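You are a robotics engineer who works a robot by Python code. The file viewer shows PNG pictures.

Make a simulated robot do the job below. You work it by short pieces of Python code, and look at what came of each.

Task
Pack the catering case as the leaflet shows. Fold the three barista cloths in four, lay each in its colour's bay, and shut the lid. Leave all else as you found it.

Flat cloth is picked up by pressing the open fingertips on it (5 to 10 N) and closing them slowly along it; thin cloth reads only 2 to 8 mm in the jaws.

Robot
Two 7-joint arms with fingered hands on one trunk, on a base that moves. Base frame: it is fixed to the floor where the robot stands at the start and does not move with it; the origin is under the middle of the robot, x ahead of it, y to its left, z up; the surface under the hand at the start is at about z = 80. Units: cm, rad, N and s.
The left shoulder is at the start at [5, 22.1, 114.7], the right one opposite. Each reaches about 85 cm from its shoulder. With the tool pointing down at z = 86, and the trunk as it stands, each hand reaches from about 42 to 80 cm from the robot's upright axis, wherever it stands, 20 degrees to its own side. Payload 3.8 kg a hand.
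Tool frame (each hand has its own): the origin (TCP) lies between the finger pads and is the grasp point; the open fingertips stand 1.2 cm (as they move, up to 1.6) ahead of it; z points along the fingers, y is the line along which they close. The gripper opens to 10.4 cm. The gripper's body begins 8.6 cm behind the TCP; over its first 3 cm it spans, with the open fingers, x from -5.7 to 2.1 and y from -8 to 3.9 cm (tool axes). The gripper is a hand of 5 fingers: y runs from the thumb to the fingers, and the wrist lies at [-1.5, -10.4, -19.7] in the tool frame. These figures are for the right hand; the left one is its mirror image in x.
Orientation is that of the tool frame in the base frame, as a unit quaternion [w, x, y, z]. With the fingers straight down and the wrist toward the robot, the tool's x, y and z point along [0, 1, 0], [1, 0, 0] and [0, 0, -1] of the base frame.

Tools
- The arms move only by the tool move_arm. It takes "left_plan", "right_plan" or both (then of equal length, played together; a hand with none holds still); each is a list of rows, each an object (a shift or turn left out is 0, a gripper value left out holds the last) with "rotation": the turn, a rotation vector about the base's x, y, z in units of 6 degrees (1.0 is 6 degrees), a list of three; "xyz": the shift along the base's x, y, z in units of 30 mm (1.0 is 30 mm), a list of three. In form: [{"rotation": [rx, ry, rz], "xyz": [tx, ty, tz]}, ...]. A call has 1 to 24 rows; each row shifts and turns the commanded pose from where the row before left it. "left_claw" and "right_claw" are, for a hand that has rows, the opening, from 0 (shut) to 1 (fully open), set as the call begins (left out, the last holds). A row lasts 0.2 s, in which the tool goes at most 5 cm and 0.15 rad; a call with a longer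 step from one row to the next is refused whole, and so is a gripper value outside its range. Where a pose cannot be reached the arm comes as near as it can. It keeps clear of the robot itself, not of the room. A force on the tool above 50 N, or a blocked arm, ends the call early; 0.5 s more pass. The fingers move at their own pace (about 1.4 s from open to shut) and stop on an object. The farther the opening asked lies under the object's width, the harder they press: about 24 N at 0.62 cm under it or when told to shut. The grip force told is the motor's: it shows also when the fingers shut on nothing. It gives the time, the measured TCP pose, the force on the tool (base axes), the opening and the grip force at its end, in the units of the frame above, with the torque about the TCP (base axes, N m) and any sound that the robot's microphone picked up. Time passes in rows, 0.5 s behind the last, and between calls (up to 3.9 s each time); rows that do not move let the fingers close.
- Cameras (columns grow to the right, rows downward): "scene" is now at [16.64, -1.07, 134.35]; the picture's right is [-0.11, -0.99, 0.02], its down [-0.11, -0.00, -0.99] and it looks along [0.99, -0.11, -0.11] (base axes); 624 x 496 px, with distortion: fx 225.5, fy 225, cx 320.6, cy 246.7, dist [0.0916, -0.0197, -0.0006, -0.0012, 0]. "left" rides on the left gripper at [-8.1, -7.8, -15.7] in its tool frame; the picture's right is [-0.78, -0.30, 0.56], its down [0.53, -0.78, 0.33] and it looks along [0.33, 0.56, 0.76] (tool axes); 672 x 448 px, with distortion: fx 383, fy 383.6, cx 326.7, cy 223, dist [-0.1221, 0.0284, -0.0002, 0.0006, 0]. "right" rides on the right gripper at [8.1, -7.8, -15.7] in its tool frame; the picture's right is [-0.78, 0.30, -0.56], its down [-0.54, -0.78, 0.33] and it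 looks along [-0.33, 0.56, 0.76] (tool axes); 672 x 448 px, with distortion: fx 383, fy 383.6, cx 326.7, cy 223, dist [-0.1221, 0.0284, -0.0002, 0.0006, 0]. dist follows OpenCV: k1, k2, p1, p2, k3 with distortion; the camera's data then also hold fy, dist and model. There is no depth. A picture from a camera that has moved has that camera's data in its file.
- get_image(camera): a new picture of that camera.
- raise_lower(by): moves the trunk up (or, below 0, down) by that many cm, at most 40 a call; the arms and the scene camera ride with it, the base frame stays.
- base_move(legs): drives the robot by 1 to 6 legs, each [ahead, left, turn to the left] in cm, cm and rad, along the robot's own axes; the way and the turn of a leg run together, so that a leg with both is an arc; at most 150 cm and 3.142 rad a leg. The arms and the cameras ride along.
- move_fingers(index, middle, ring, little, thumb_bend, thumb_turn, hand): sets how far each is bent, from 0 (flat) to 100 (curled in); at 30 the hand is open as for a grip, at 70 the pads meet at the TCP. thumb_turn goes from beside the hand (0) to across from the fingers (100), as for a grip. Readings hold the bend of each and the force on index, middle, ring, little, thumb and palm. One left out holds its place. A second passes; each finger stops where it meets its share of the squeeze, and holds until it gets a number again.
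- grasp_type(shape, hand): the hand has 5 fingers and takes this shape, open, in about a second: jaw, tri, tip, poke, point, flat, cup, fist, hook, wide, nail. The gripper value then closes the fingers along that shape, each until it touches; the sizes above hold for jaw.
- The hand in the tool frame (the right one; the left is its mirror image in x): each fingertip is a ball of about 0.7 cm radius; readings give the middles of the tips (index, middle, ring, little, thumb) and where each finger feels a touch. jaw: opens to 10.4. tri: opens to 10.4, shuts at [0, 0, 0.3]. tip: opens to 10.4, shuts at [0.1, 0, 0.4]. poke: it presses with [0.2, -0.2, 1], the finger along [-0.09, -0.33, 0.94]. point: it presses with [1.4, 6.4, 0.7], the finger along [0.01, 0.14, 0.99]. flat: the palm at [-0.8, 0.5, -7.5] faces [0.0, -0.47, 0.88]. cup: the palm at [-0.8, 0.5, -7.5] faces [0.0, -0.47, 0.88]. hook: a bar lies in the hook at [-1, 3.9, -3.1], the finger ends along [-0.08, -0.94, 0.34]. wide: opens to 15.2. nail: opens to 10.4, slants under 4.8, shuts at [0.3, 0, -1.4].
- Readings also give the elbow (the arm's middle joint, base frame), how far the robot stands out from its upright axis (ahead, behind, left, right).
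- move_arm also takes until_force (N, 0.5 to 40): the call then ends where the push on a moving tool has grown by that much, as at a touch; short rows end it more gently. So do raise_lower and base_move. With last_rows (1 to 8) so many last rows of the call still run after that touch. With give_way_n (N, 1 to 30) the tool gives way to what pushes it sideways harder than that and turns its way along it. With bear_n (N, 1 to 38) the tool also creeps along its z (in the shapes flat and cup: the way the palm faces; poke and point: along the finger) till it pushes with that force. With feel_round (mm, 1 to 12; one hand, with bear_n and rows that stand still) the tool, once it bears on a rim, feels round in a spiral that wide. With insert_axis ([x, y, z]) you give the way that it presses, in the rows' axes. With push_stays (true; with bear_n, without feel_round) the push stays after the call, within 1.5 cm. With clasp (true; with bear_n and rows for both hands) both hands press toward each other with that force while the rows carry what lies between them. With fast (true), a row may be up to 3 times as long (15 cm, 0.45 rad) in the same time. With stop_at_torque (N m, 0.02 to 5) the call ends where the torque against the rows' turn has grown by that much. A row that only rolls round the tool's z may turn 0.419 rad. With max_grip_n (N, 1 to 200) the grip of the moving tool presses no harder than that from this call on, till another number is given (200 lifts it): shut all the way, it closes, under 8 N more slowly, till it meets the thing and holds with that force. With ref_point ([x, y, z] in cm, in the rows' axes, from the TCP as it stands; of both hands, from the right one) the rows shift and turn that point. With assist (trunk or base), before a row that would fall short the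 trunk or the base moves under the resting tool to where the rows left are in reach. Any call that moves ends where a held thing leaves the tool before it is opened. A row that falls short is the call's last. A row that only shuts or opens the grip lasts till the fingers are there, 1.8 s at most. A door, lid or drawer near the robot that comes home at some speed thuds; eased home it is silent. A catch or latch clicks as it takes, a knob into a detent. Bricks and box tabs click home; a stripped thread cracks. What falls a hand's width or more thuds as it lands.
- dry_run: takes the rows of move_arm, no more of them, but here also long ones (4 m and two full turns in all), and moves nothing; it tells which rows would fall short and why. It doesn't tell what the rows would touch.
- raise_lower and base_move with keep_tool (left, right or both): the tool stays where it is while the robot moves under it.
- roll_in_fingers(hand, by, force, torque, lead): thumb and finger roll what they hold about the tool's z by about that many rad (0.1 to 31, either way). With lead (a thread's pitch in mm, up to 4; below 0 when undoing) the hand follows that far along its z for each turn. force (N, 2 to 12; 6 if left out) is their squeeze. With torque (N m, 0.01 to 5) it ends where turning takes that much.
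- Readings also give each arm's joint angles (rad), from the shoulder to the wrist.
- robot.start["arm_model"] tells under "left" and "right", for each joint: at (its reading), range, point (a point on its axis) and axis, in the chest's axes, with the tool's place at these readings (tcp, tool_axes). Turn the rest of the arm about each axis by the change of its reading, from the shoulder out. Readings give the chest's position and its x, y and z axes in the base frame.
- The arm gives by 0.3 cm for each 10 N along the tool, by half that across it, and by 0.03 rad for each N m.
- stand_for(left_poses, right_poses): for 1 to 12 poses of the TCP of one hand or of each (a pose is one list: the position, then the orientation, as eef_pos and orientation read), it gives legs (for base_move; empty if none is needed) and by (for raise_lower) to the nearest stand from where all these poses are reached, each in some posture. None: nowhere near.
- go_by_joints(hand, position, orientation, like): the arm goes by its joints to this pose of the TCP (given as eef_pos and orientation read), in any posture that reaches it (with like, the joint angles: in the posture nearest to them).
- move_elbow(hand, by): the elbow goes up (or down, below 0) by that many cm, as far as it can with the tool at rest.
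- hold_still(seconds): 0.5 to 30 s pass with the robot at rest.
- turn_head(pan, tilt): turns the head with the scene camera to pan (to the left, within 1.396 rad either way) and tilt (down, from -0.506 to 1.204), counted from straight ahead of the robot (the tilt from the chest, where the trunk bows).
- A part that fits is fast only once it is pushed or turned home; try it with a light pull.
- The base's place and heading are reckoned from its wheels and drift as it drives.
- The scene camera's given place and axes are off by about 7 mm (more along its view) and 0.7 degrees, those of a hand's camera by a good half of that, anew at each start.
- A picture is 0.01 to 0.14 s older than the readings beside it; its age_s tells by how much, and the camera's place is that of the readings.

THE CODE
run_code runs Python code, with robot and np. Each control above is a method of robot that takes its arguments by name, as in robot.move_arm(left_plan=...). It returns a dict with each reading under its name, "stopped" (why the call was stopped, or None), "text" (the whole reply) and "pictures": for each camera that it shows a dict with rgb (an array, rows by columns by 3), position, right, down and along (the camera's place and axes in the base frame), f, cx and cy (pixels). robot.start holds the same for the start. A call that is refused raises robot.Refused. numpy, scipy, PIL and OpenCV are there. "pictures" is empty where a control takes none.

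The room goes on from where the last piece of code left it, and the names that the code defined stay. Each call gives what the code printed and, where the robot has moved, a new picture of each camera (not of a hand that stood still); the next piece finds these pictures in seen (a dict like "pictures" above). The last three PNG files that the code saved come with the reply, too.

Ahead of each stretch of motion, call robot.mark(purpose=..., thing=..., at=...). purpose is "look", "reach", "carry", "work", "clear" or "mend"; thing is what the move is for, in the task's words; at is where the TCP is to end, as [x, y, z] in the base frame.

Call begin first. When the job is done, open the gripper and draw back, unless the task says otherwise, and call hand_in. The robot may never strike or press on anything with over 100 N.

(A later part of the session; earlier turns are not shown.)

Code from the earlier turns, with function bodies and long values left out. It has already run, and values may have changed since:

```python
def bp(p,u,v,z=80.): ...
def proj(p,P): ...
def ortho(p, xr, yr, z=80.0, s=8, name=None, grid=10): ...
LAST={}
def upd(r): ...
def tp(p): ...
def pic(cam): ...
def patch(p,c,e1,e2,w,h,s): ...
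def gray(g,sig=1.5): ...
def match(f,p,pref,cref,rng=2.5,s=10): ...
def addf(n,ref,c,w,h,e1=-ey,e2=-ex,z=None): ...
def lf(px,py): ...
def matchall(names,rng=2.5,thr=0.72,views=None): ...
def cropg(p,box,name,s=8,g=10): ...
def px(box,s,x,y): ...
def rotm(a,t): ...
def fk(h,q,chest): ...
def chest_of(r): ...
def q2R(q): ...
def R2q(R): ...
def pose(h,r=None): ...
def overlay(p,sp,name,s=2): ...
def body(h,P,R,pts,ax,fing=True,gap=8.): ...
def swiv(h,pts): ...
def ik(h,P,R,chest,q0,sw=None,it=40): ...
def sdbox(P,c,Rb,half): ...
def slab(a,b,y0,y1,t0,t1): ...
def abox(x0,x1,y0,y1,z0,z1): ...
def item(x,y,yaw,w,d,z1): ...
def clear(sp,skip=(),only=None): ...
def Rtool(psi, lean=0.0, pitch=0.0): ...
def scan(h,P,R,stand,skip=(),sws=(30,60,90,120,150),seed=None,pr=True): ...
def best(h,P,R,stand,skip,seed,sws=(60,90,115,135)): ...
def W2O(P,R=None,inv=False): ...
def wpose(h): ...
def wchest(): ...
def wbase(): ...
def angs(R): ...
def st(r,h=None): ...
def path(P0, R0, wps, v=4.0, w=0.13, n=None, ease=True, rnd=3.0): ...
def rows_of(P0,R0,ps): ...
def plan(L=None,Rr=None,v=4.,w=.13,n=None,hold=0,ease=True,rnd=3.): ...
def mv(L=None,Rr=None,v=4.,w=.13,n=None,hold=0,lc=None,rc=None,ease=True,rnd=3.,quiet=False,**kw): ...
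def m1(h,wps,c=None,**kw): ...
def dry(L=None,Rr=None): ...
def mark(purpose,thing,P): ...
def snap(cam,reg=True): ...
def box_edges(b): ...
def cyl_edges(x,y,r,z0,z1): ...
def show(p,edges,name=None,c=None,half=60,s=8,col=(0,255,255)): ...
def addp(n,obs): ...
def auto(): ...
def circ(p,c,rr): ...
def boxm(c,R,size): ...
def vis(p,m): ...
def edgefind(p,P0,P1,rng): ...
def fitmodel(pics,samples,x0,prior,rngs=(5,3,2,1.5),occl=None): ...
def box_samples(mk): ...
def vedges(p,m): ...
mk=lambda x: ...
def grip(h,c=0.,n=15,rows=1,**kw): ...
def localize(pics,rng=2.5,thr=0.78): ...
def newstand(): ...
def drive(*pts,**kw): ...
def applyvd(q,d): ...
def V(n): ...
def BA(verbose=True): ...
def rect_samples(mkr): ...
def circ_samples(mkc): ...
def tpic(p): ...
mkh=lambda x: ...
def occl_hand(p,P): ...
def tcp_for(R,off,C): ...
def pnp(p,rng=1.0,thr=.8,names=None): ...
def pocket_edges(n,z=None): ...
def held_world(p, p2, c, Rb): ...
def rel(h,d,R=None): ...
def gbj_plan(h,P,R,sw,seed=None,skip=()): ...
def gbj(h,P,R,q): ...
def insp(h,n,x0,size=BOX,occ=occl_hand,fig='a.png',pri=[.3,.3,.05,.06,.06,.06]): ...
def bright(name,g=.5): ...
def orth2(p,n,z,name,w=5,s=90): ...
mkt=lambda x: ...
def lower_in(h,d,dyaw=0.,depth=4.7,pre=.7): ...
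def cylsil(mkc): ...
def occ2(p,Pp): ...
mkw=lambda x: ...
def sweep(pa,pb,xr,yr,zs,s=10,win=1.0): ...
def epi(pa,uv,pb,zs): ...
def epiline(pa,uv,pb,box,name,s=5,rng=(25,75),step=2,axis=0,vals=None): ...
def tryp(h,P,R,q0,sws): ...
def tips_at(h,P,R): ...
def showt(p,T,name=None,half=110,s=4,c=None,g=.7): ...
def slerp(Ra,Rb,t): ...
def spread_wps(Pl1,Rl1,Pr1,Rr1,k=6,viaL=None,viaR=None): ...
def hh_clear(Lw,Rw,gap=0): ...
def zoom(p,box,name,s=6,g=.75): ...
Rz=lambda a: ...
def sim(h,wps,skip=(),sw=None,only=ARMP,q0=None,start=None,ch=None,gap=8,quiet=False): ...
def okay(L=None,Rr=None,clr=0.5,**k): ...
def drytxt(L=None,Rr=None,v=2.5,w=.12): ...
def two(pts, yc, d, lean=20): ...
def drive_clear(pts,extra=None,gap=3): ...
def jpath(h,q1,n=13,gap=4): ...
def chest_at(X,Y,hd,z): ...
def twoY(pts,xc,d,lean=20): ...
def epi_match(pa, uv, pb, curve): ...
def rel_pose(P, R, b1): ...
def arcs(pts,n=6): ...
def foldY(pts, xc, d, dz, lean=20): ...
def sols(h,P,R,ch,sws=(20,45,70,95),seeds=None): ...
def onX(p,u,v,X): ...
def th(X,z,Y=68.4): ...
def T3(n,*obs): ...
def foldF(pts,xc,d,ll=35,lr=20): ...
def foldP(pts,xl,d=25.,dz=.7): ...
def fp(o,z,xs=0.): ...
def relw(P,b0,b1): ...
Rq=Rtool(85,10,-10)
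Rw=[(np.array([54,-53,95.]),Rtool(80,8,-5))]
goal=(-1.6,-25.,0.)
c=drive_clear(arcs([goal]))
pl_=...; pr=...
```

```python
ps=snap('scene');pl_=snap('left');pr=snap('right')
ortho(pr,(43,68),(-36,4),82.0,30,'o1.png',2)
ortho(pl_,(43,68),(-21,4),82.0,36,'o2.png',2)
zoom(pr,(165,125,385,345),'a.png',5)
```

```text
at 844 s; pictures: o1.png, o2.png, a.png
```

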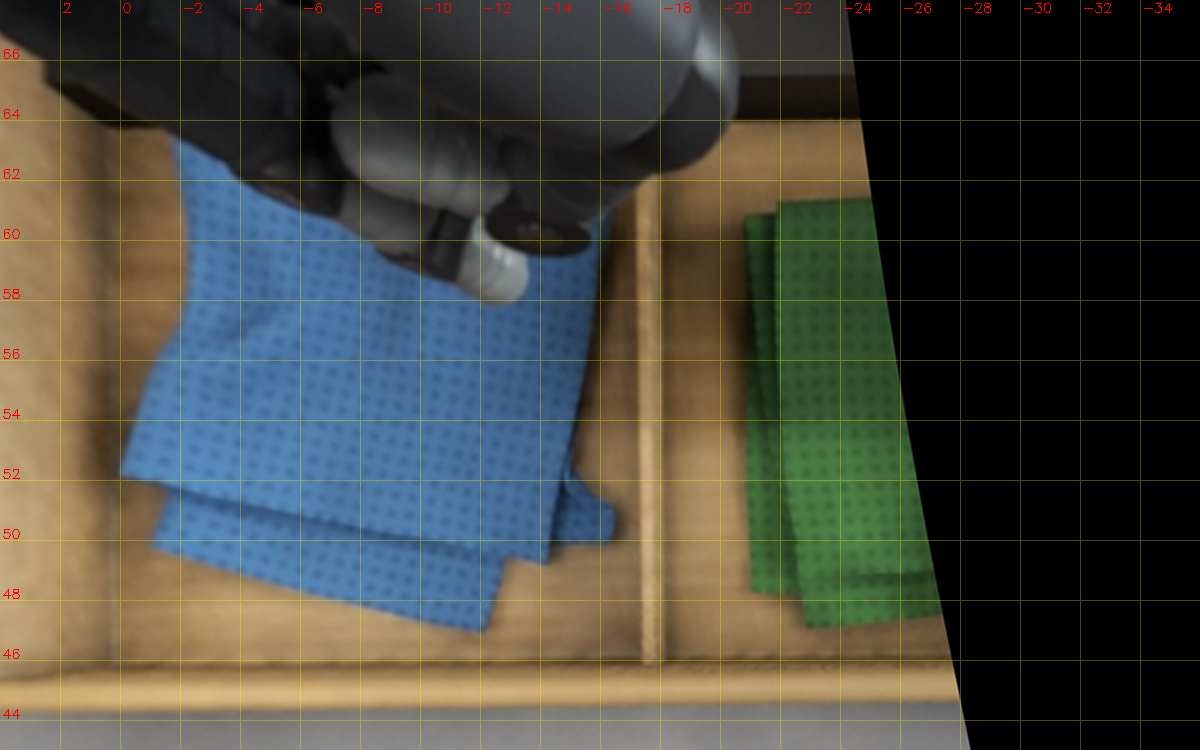

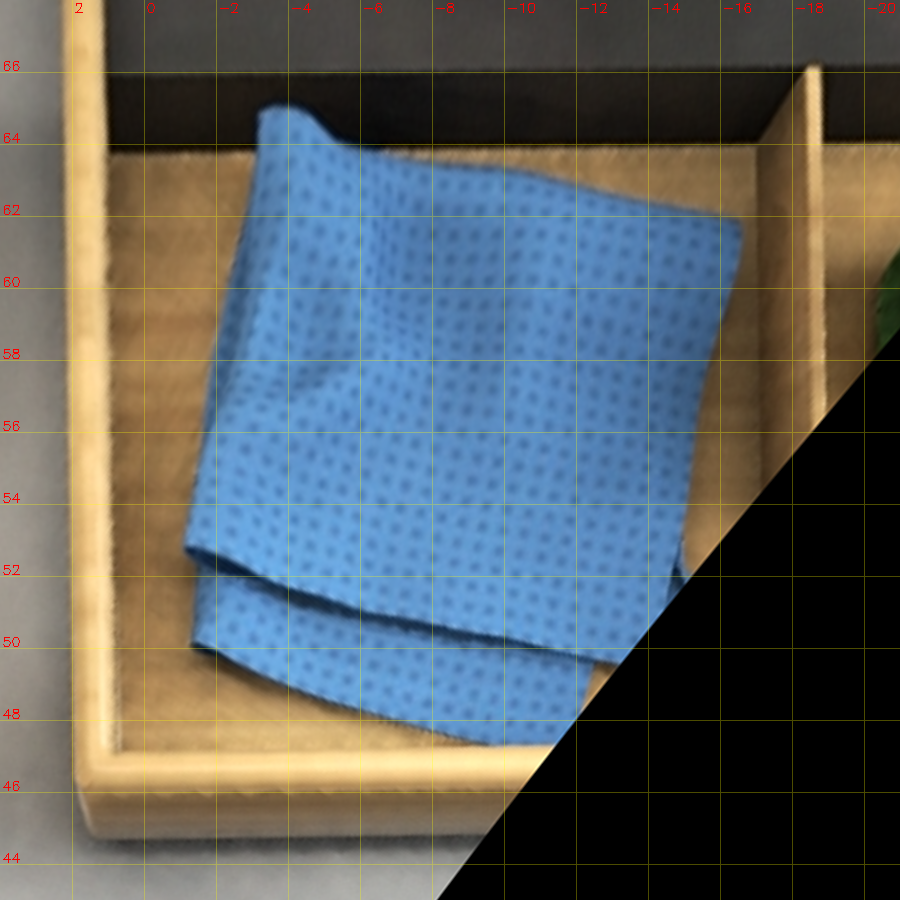

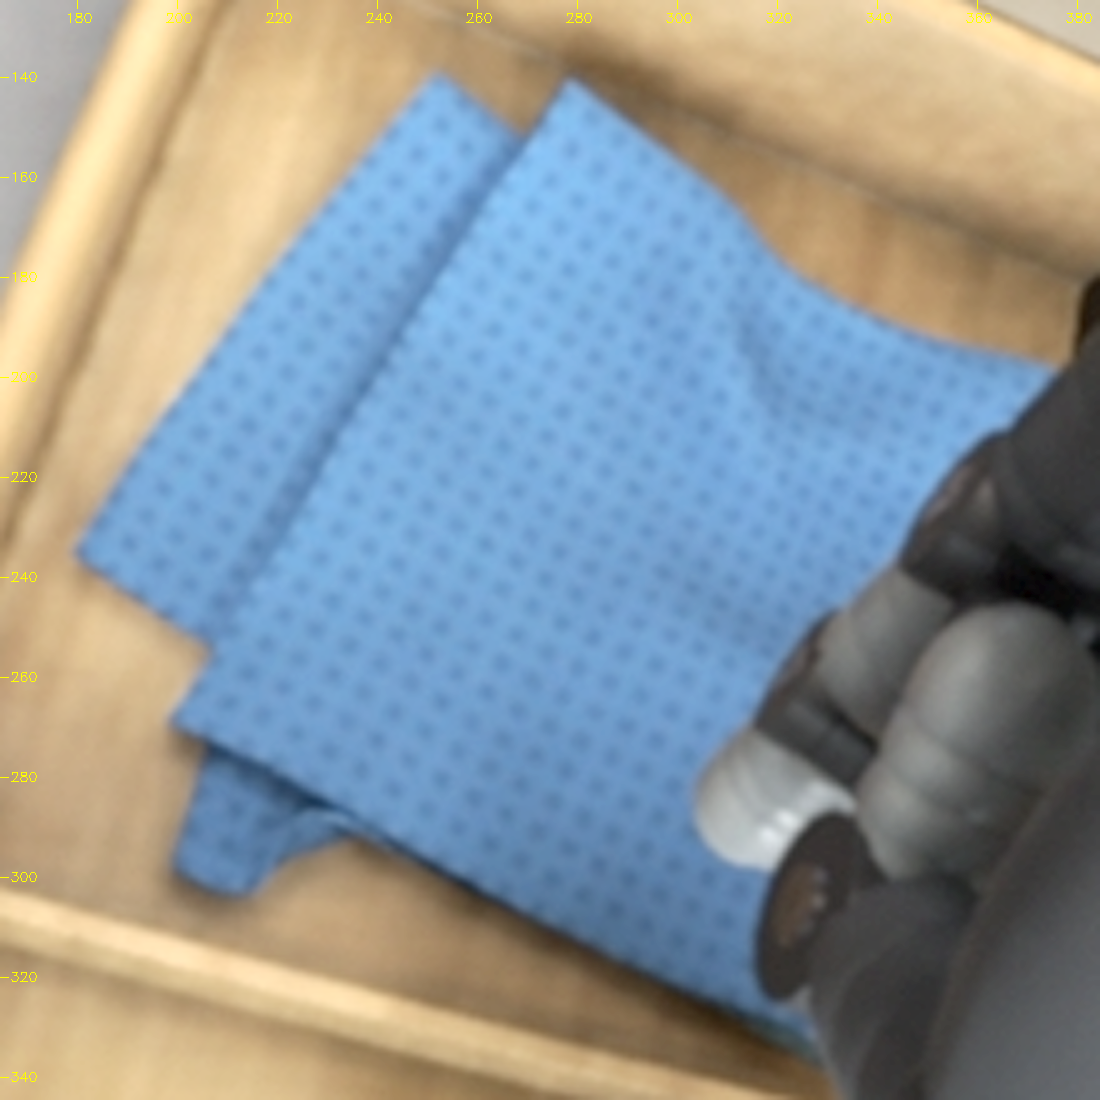

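```python
Rb=Rtool(82,8,8)
Rw=[(np.array([51.0,-15.2,86.8]),Rb)]
if okay(None,Rw):
    mark('reach','blue cloth',[50.7,-15,82.2]);mv(Rr=Rw,v=2.0,hold=1)
pr=snap('right');ps=snap('scene')
P,R=wpose('right');tip=P+R@np.array(LAST['right_fingertips'][0]);print(tip,proj(pr,tip),'visual tip',bp(pr,316,285,tip[2]))
ortho(pr,(43,58),(-22,-6),81.5,60,'o1.png',1)
zoom(pr,(200,170,400,380),'a.png',5)
```

```text
sim right worst (6.1, 'hand', 'div1', array([ 51. , -15.2,  86.8])) err 0.0 margin 0.5 min|q6| 0.94 q [ 1.25  0.24 -1.36  1.11  1.79 -0.94 -0.76] sw 72
t 846.0 stopped: None | base [ -1.09 -25.17  -0.01] chest [ -1.4 -25.  119.8]
  right [ 50.96 -15.32  86.84] [80.9 -8.1  7.8] F [ 0.5 -0.7 -0.1] gap 0.0 grip 0.1 ff [0.1, 0.0, 0.0, 0.0, 0.0, 0.0] 
     q [ 1.24  0.24 -1.33  1.11  1.76 -0.96 -0.76] sw 70 clr (6.1, 'hand', 'div1')
  > right joints allow a turn about the tool's z of: [2.618, -0.524]
  > stops so far: 1
[ 50.77 -15.37  86.6 ] [[322.41 279.97]] visual tip [ 50.45 -15.77  86.6 ]
at 846 s; pictures: scene, right, o1.png, a.png
```

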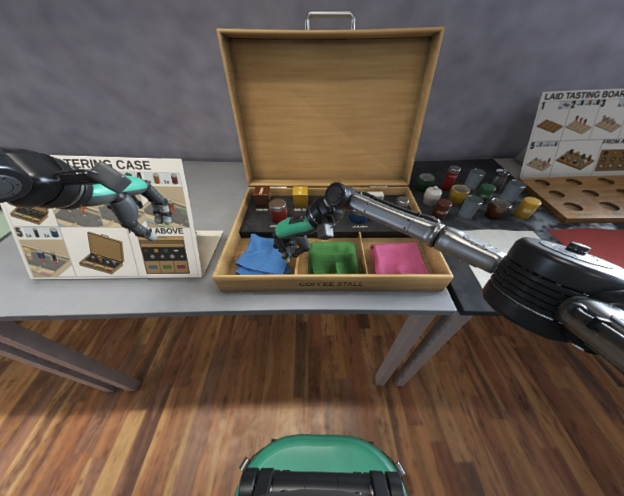

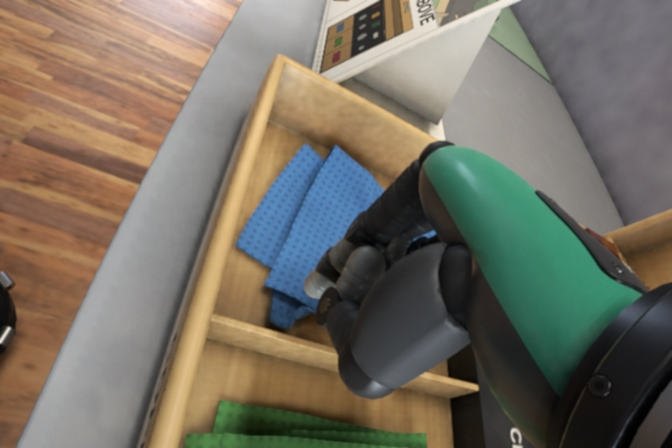

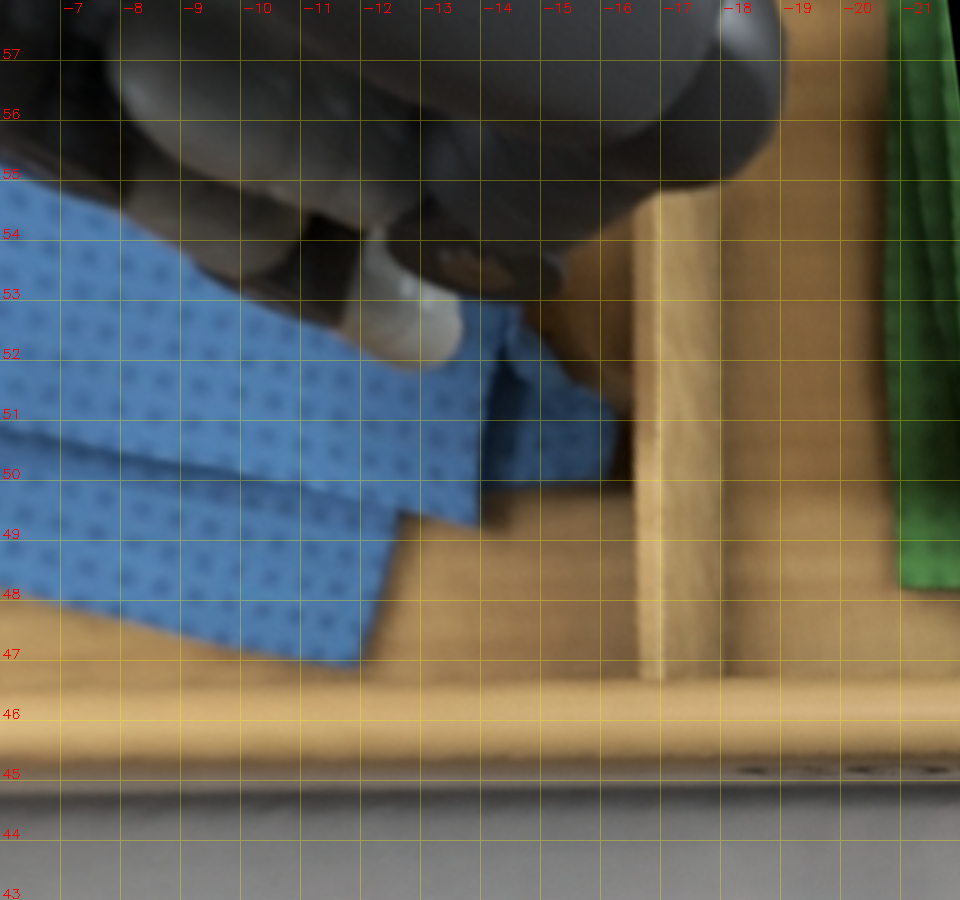

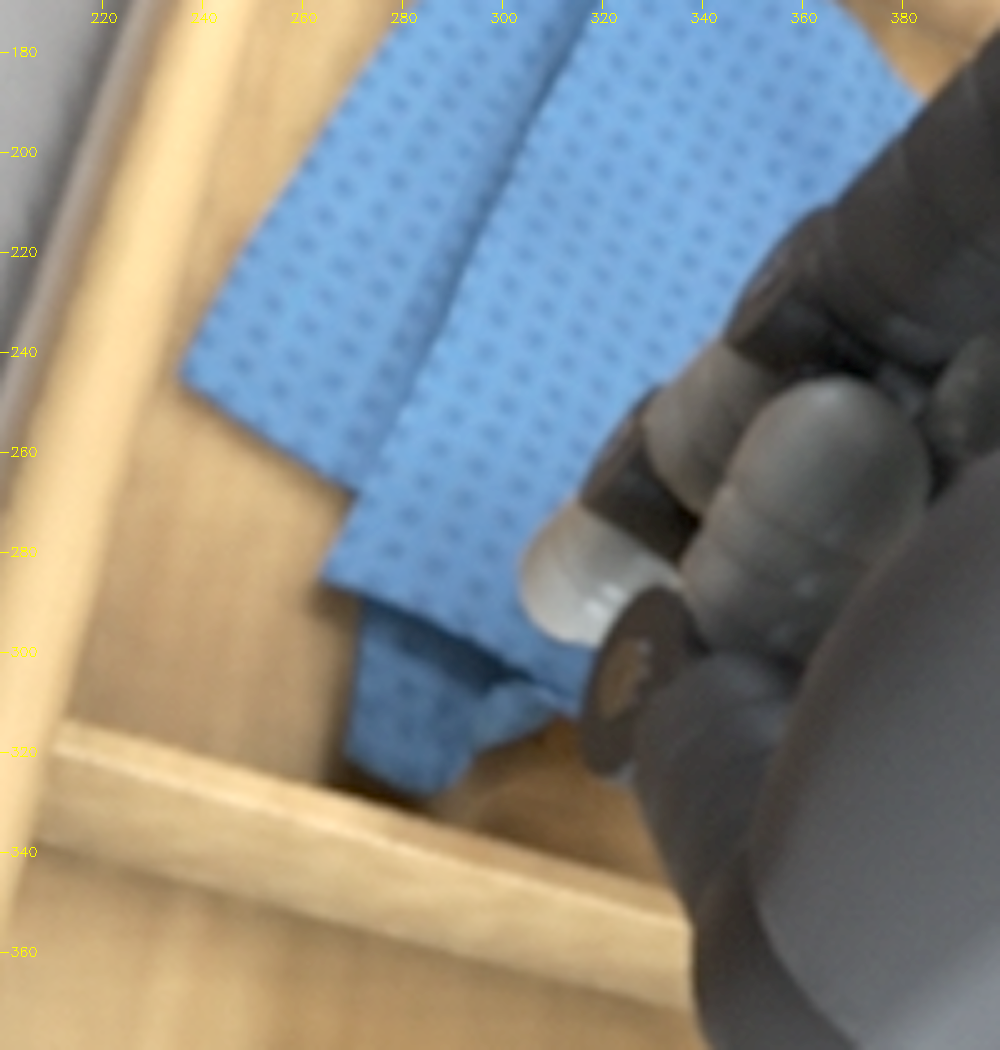

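```python
mv(Rr=[(np.array([51.05,-15.0,83.0]),Rb)],v=1.2,quiet=True,until_force=3)
print(wpose('right')[0],LAST['stopped'],LAST['right_force'])
mv(Rr=[(np.array([51.05,-15.0,81.6]),Rb)],n=10,ease=False,until_force=2.0)
pr=snap('right');zoom(pr,(200,170,400,380),'a.png',5)
```

```text
[ 51.17 -14.87  82.88] None [0.0, 1.3, -0.4]
t 849.7 stopped: stopped in row 6 (right hand): the force on the tool changed by as much as was asked; the commanded pose now lies on the row's line, as far along as the tool got | base [ -1.09 -25.17  -0.01] chest [ -1.4 -25.  119.8]
  right [ 51.18 -15.03  82.47] [81.  -7.8  8.3] F [-0.2 -0.6  0.8] gap 0.0 grip 0.0 ff [0.0, 0.1, 0.1, 0.1, 0.7, 0.0] 
     q [ 1.18  0.19 -1.34  1.    1.78 -0.91 -0.87] sw 69 clr (2.2, 'hand', 'div1')
  > right joints allow a turn about the tool's z of: [2.618, -0.349]
  > stops so far: 1
  > stopped in row 6 (right hand): the force on the tool changed by as much as was asked; the commanded pose now lies on the row's line, as far along as the tool got
at 850 s; pictures: scene, right, a.png
```

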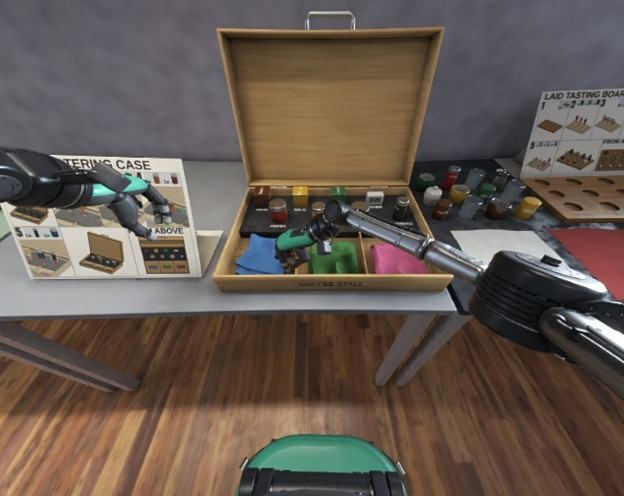

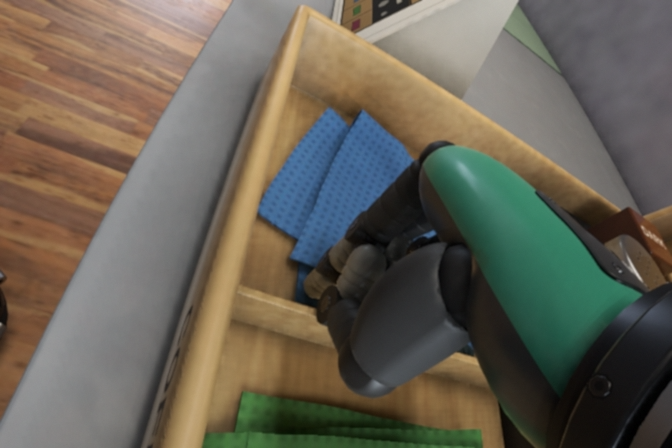

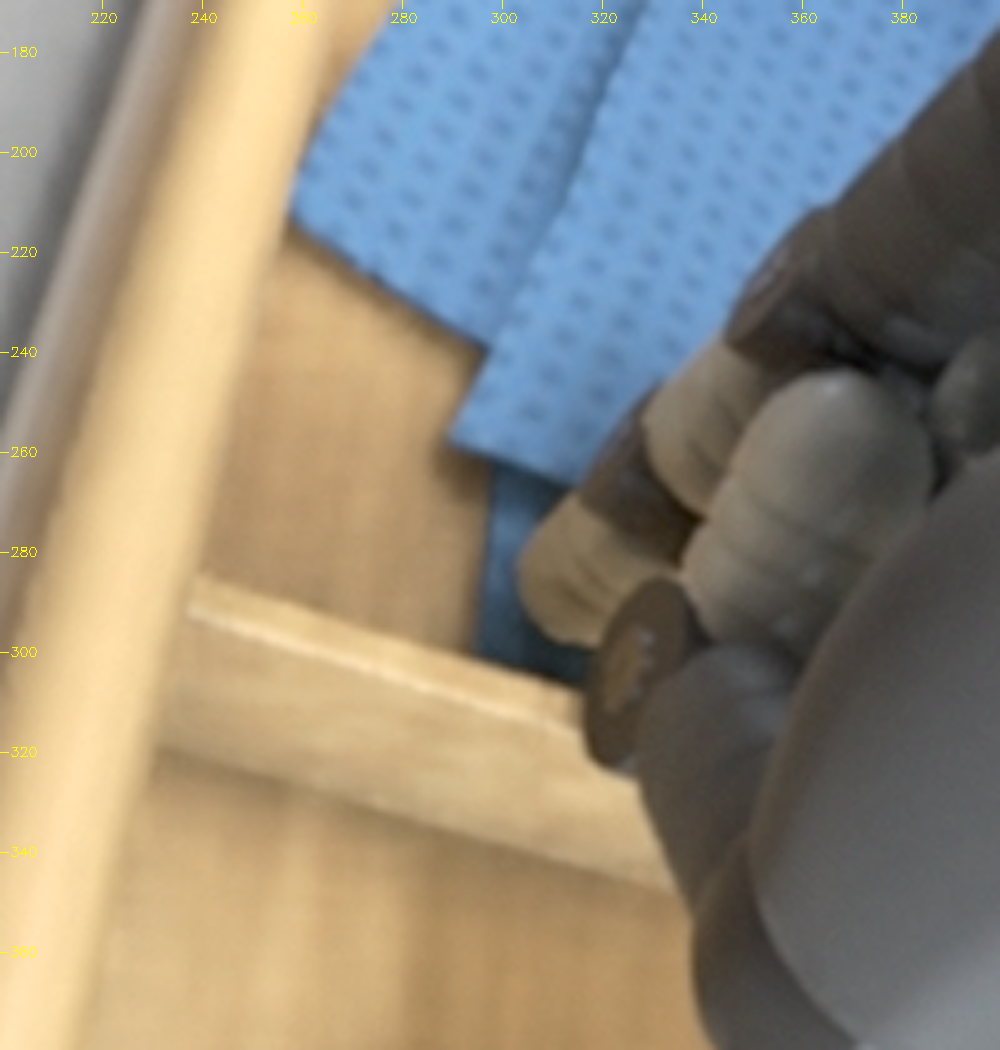

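```python
print([l for l in LAST['text'].split('\n') if 'right_touch' in l or 'right_fingertips' in l])
P,R=wpose('right')
t=LAST['right_touch'][4]
if t: print(P+R@np.array(t))
```

```text
['right_fingertips: [[0.14, -0.11, 0.25], [-0.89, -0.34, -4.62], [-2.54, -0.66, -5.49], [-3.73, -0.84, -6.24], [0.56, -0.29, -4.13]]', 'right_touch: [-, -, -, -, [0.12, -2.12, -1.89]]']
[ 50.94 -17.39  84.03]
at 850 s; pictures: none, as the robot has not moved
```

```python
Rb=Rtool(82,8,-9)
mv(Rr=[(np.array([51.1,-15.1,82.7]),Rb)],w=.07,quiet=True)
print(LAST['right_force'],LAST['right_finger forces'])
mv(Rr=[(np.array([51.1,-15.1,81.7]),Rb)],n=8,ease=False,until_force=2.2)
print([l for l in LAST['text'].split('\n') if 'right_touch' in l or 'right_fingertips' in l])
pr=snap('right');zoom(pr,(200,170,400,380),'a.png',5)
```

```text
[0.2, 0.0, -0.8] [0.0, 0.1, 0.1, 0.0, 0.0, 0.0]
t 853.0 stopped: stopped in row 6 (right hand): the force on the tool changed by as much as was asked; the commanded pose now lies on the row's line, as far along as the tool got | base [ -1.09 -25.17  -0.01] chest [ -1.4 -25.  119.8]
  right [ 51.01 -14.95  82.24] [83.4 -7.8 -8.8] F [-0.6 -0.2  2.8] gap 0.0 grip 0.0 ff [0.0, 0.0, 0.1, 0.0, 0.0, 0.1] 
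     q [ 1.31 -0.01 -1.46  0.78  1.67 -1.1  -0.74] sw 76 clr (3.0, 'hand', 'div1')
  > right joints allow a turn about the tool's z of: [2.094, -0.175]
  > stops so far: 1
  > stopped in row 6 (right hand): the force on the tool changed by as much as was asked; the commanded pose now lies on the row's line, as far along as the tool got
['right_fingertips: [[0.21, 0.04, 0.28], [-0.89, -0.34, -4.62], [-2.54, -0.66, -5.49], [-3.73, -0.84, -6.24], [0.56, -0.29, -4.13]]']
at 853 s; pictures: scene, right, a.png
```

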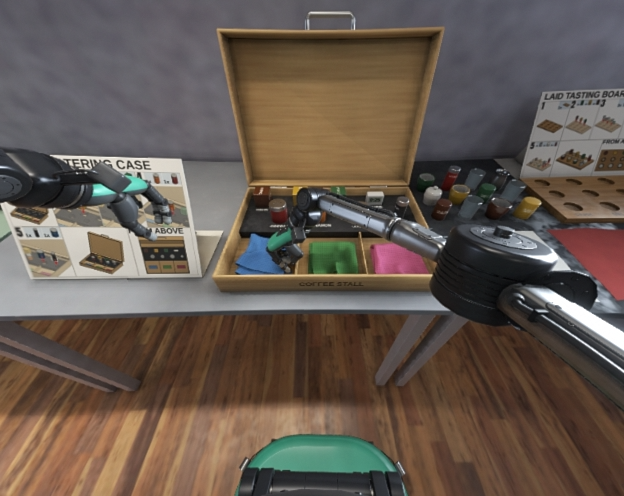

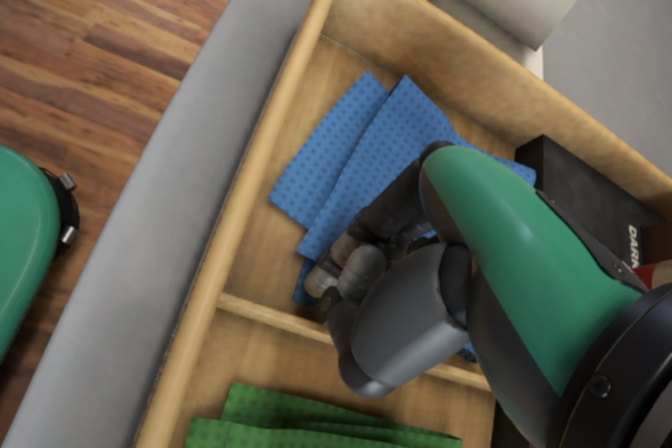

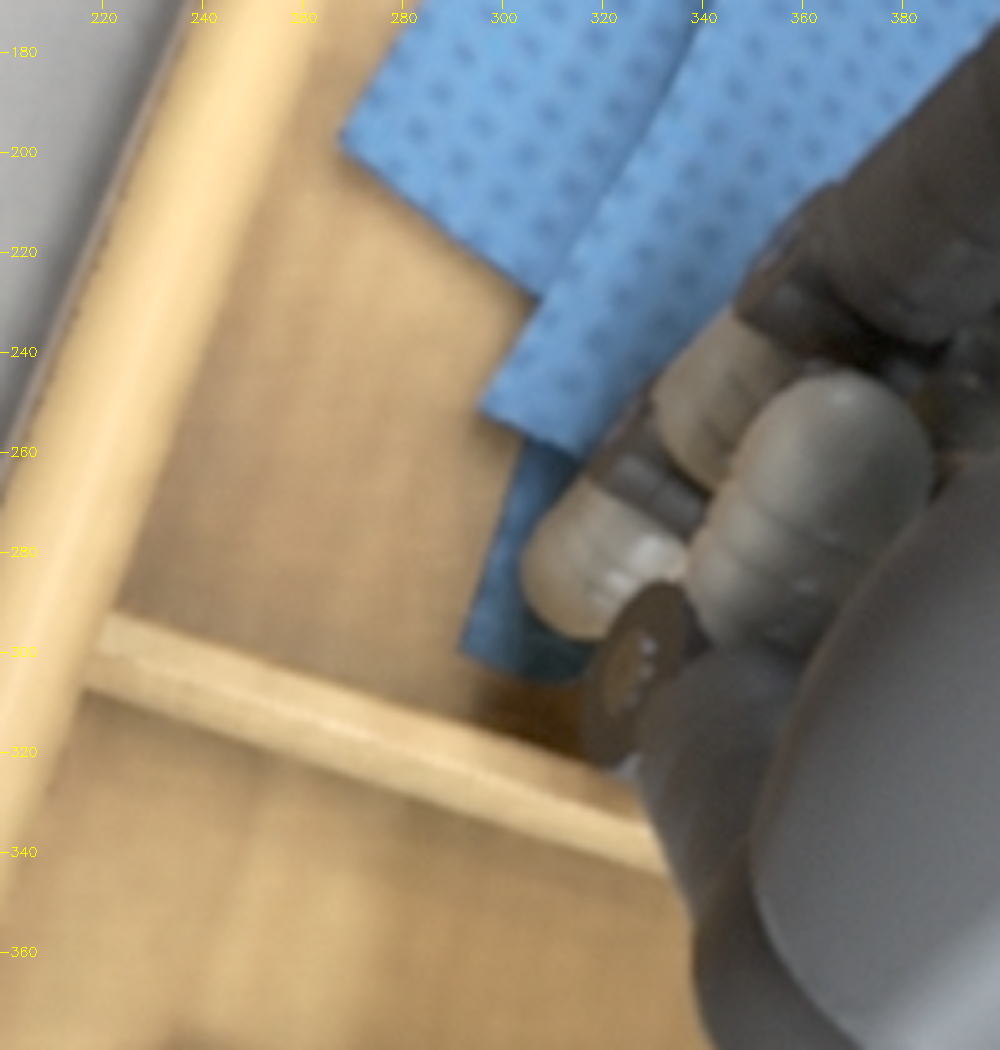

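```python
mark('work','blue cloth',[49.0,-14.7,82.2])
P,R=wpose('right')
mv(Rr=[(np.array([49.0,-14.75,P[2]-.08]),Rb)],v=.45,ease=False,hold=1,until_force=6)
pr=snap('right');pl_=snap('left');zoom(pr,(200,120,420,340),'a.png',5)
ortho(pr,(43,58),(-22,2),81.8,45,'o1.png',1)
ortho(pl_,(43,68),(-21,4),82.0,36,'o2.png',2)
```

```text
t 854.5 stopped: None | base [ -1.09 -25.17  -0.01] chest [ -1.4 -25.  119.8]
  right [ 49.05 -14.77  82.22] [83.3 -8.1 -9.1] F [-0.3  0.1  0.3] gap 0.0 grip 0.0 ff [0.0, 0.1, 0.0, 0.0, 0.1, 0.0] 
     q [ 1.3   0.06 -1.48  0.93  1.64 -1.08 -0.64] sw 76 clr (2.3, 'hand', 'cF')
  > right joints allow a turn about the tool's z of: [2.094, -0.349]
  > stops so far: 1
at 855 s; pictures: scene, right, a.png, o1.png, o2.png
```

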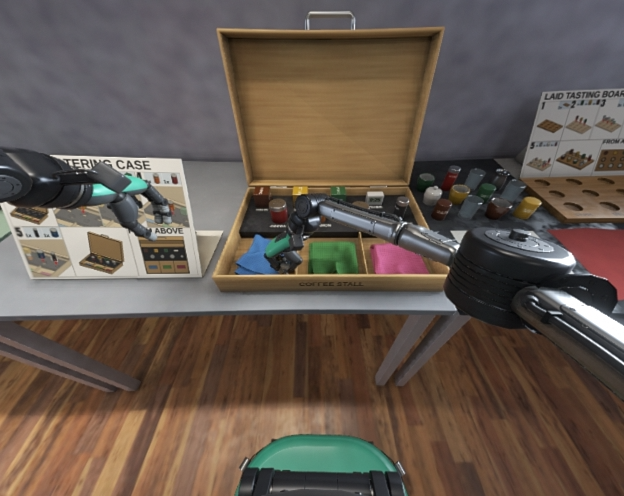

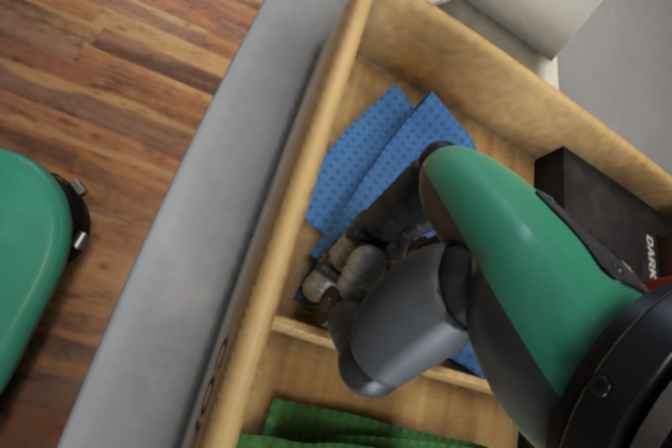

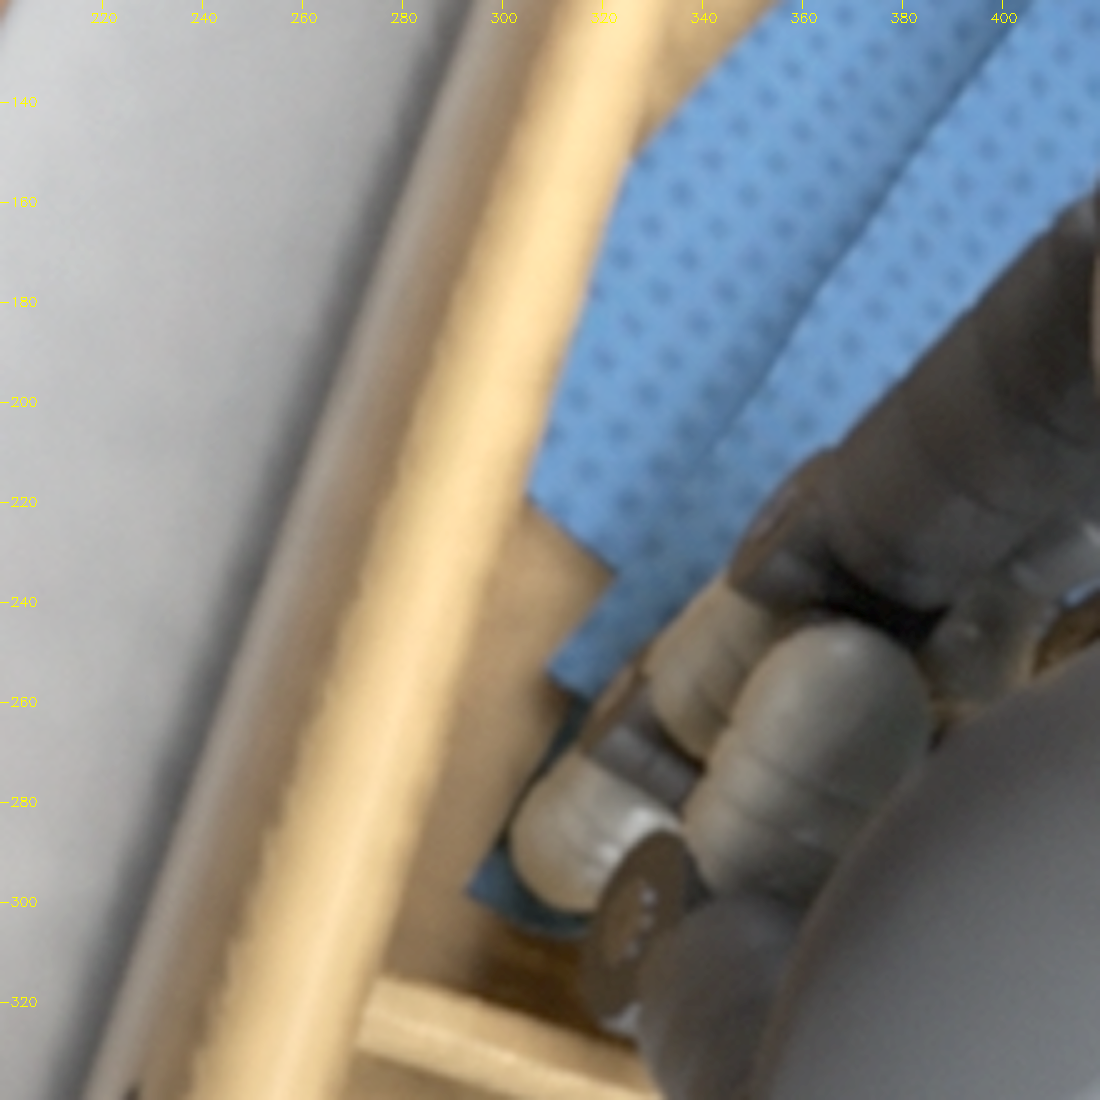

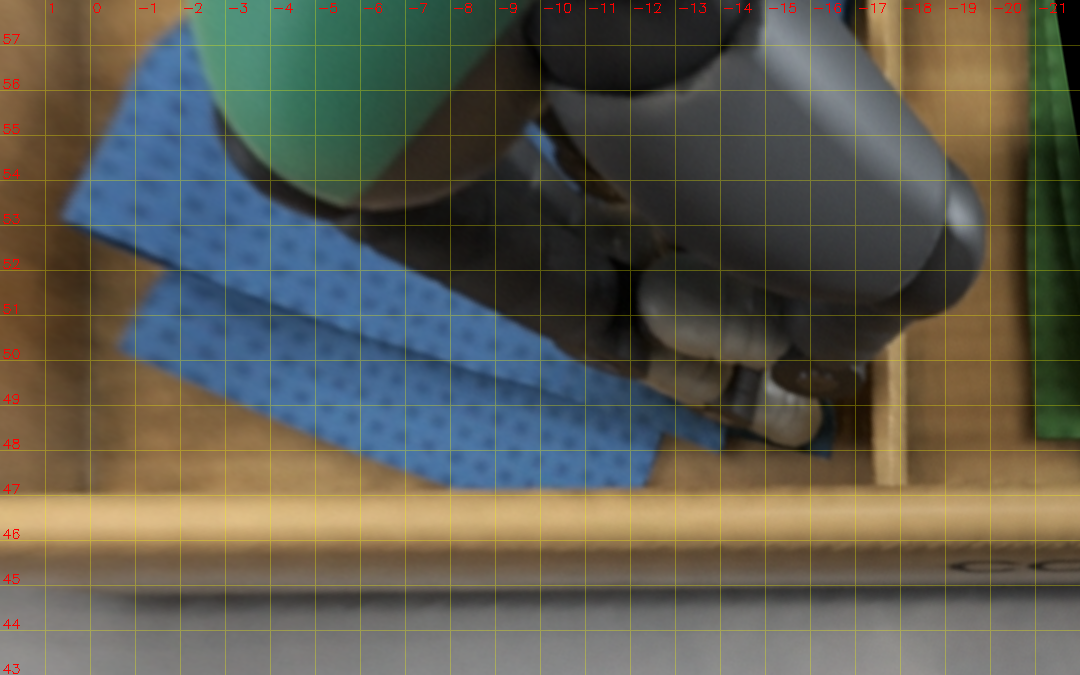

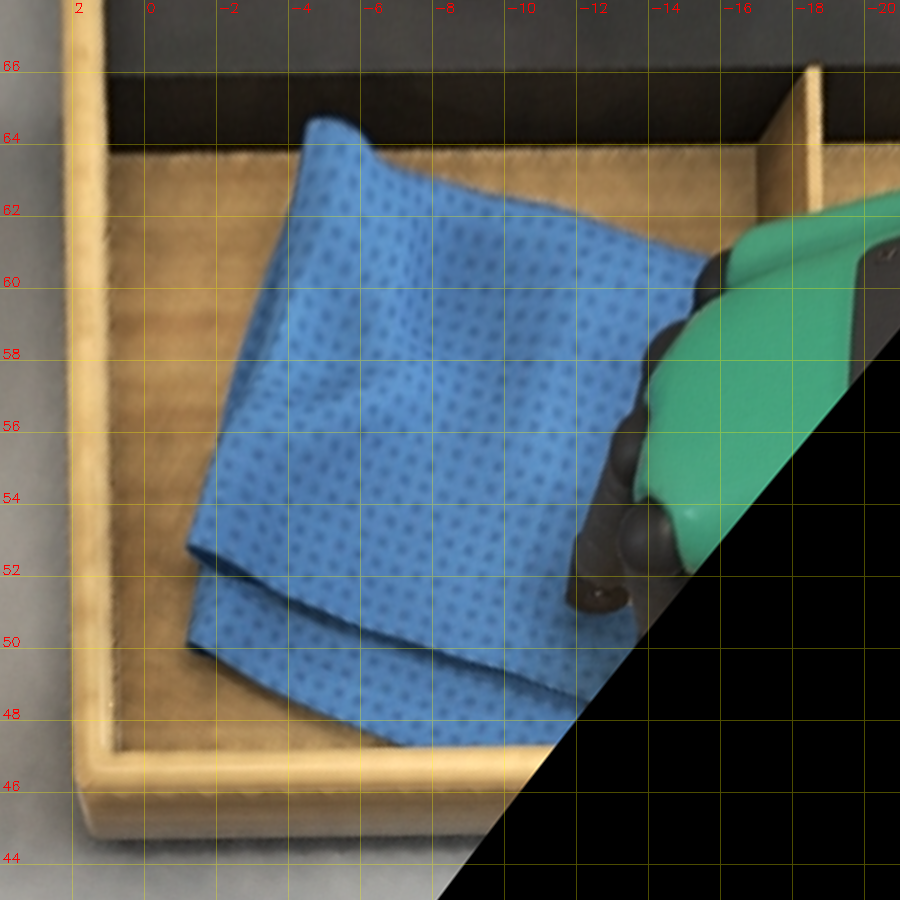

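```python
mark('clear','blue cloth',[53,-15,91])
Rw=[(np.array([49.2,-14.8,85.]),Rb),(np.array([53,-15,91.]),Rb)]
mv(Rr=Rw,v=1.5,hold=1)
pr=snap('right');pl_=snap('left');ps=snap('scene');zoom(pr,(180,120,420,360),'a.png',4.5)
ortho(pr,(43,66),(-22,2),81.8,42,'o1.png',2)
ortho(pl_,(43,68),(-21,4),82.0,36,'o2.png',2)
```

```text
t 856.6 stopped: None | base [ -1.09 -25.17  -0.01] chest [ -1.4 -25.  119.8]
  right [ 52.76 -15.09  91.01] [83.3 -7.7 -8.9] F [-0.8 -0.3  0.3] gap 0.0 grip 0.0 ff [0.0, 0.0, 0.0, 0.0, 0.1, 0.0] 
     q [ 1.43  0.   -1.38  0.81  1.68 -1.24 -0.67] sw 74 clr (10.1, 'hand', 'div1')
  > right joints allow a turn about the tool's z of: [2.094, -0.175]
  > stops so far: 1
at 857 s; pictures: scene, right, a.png, o1.png, o2.png
```

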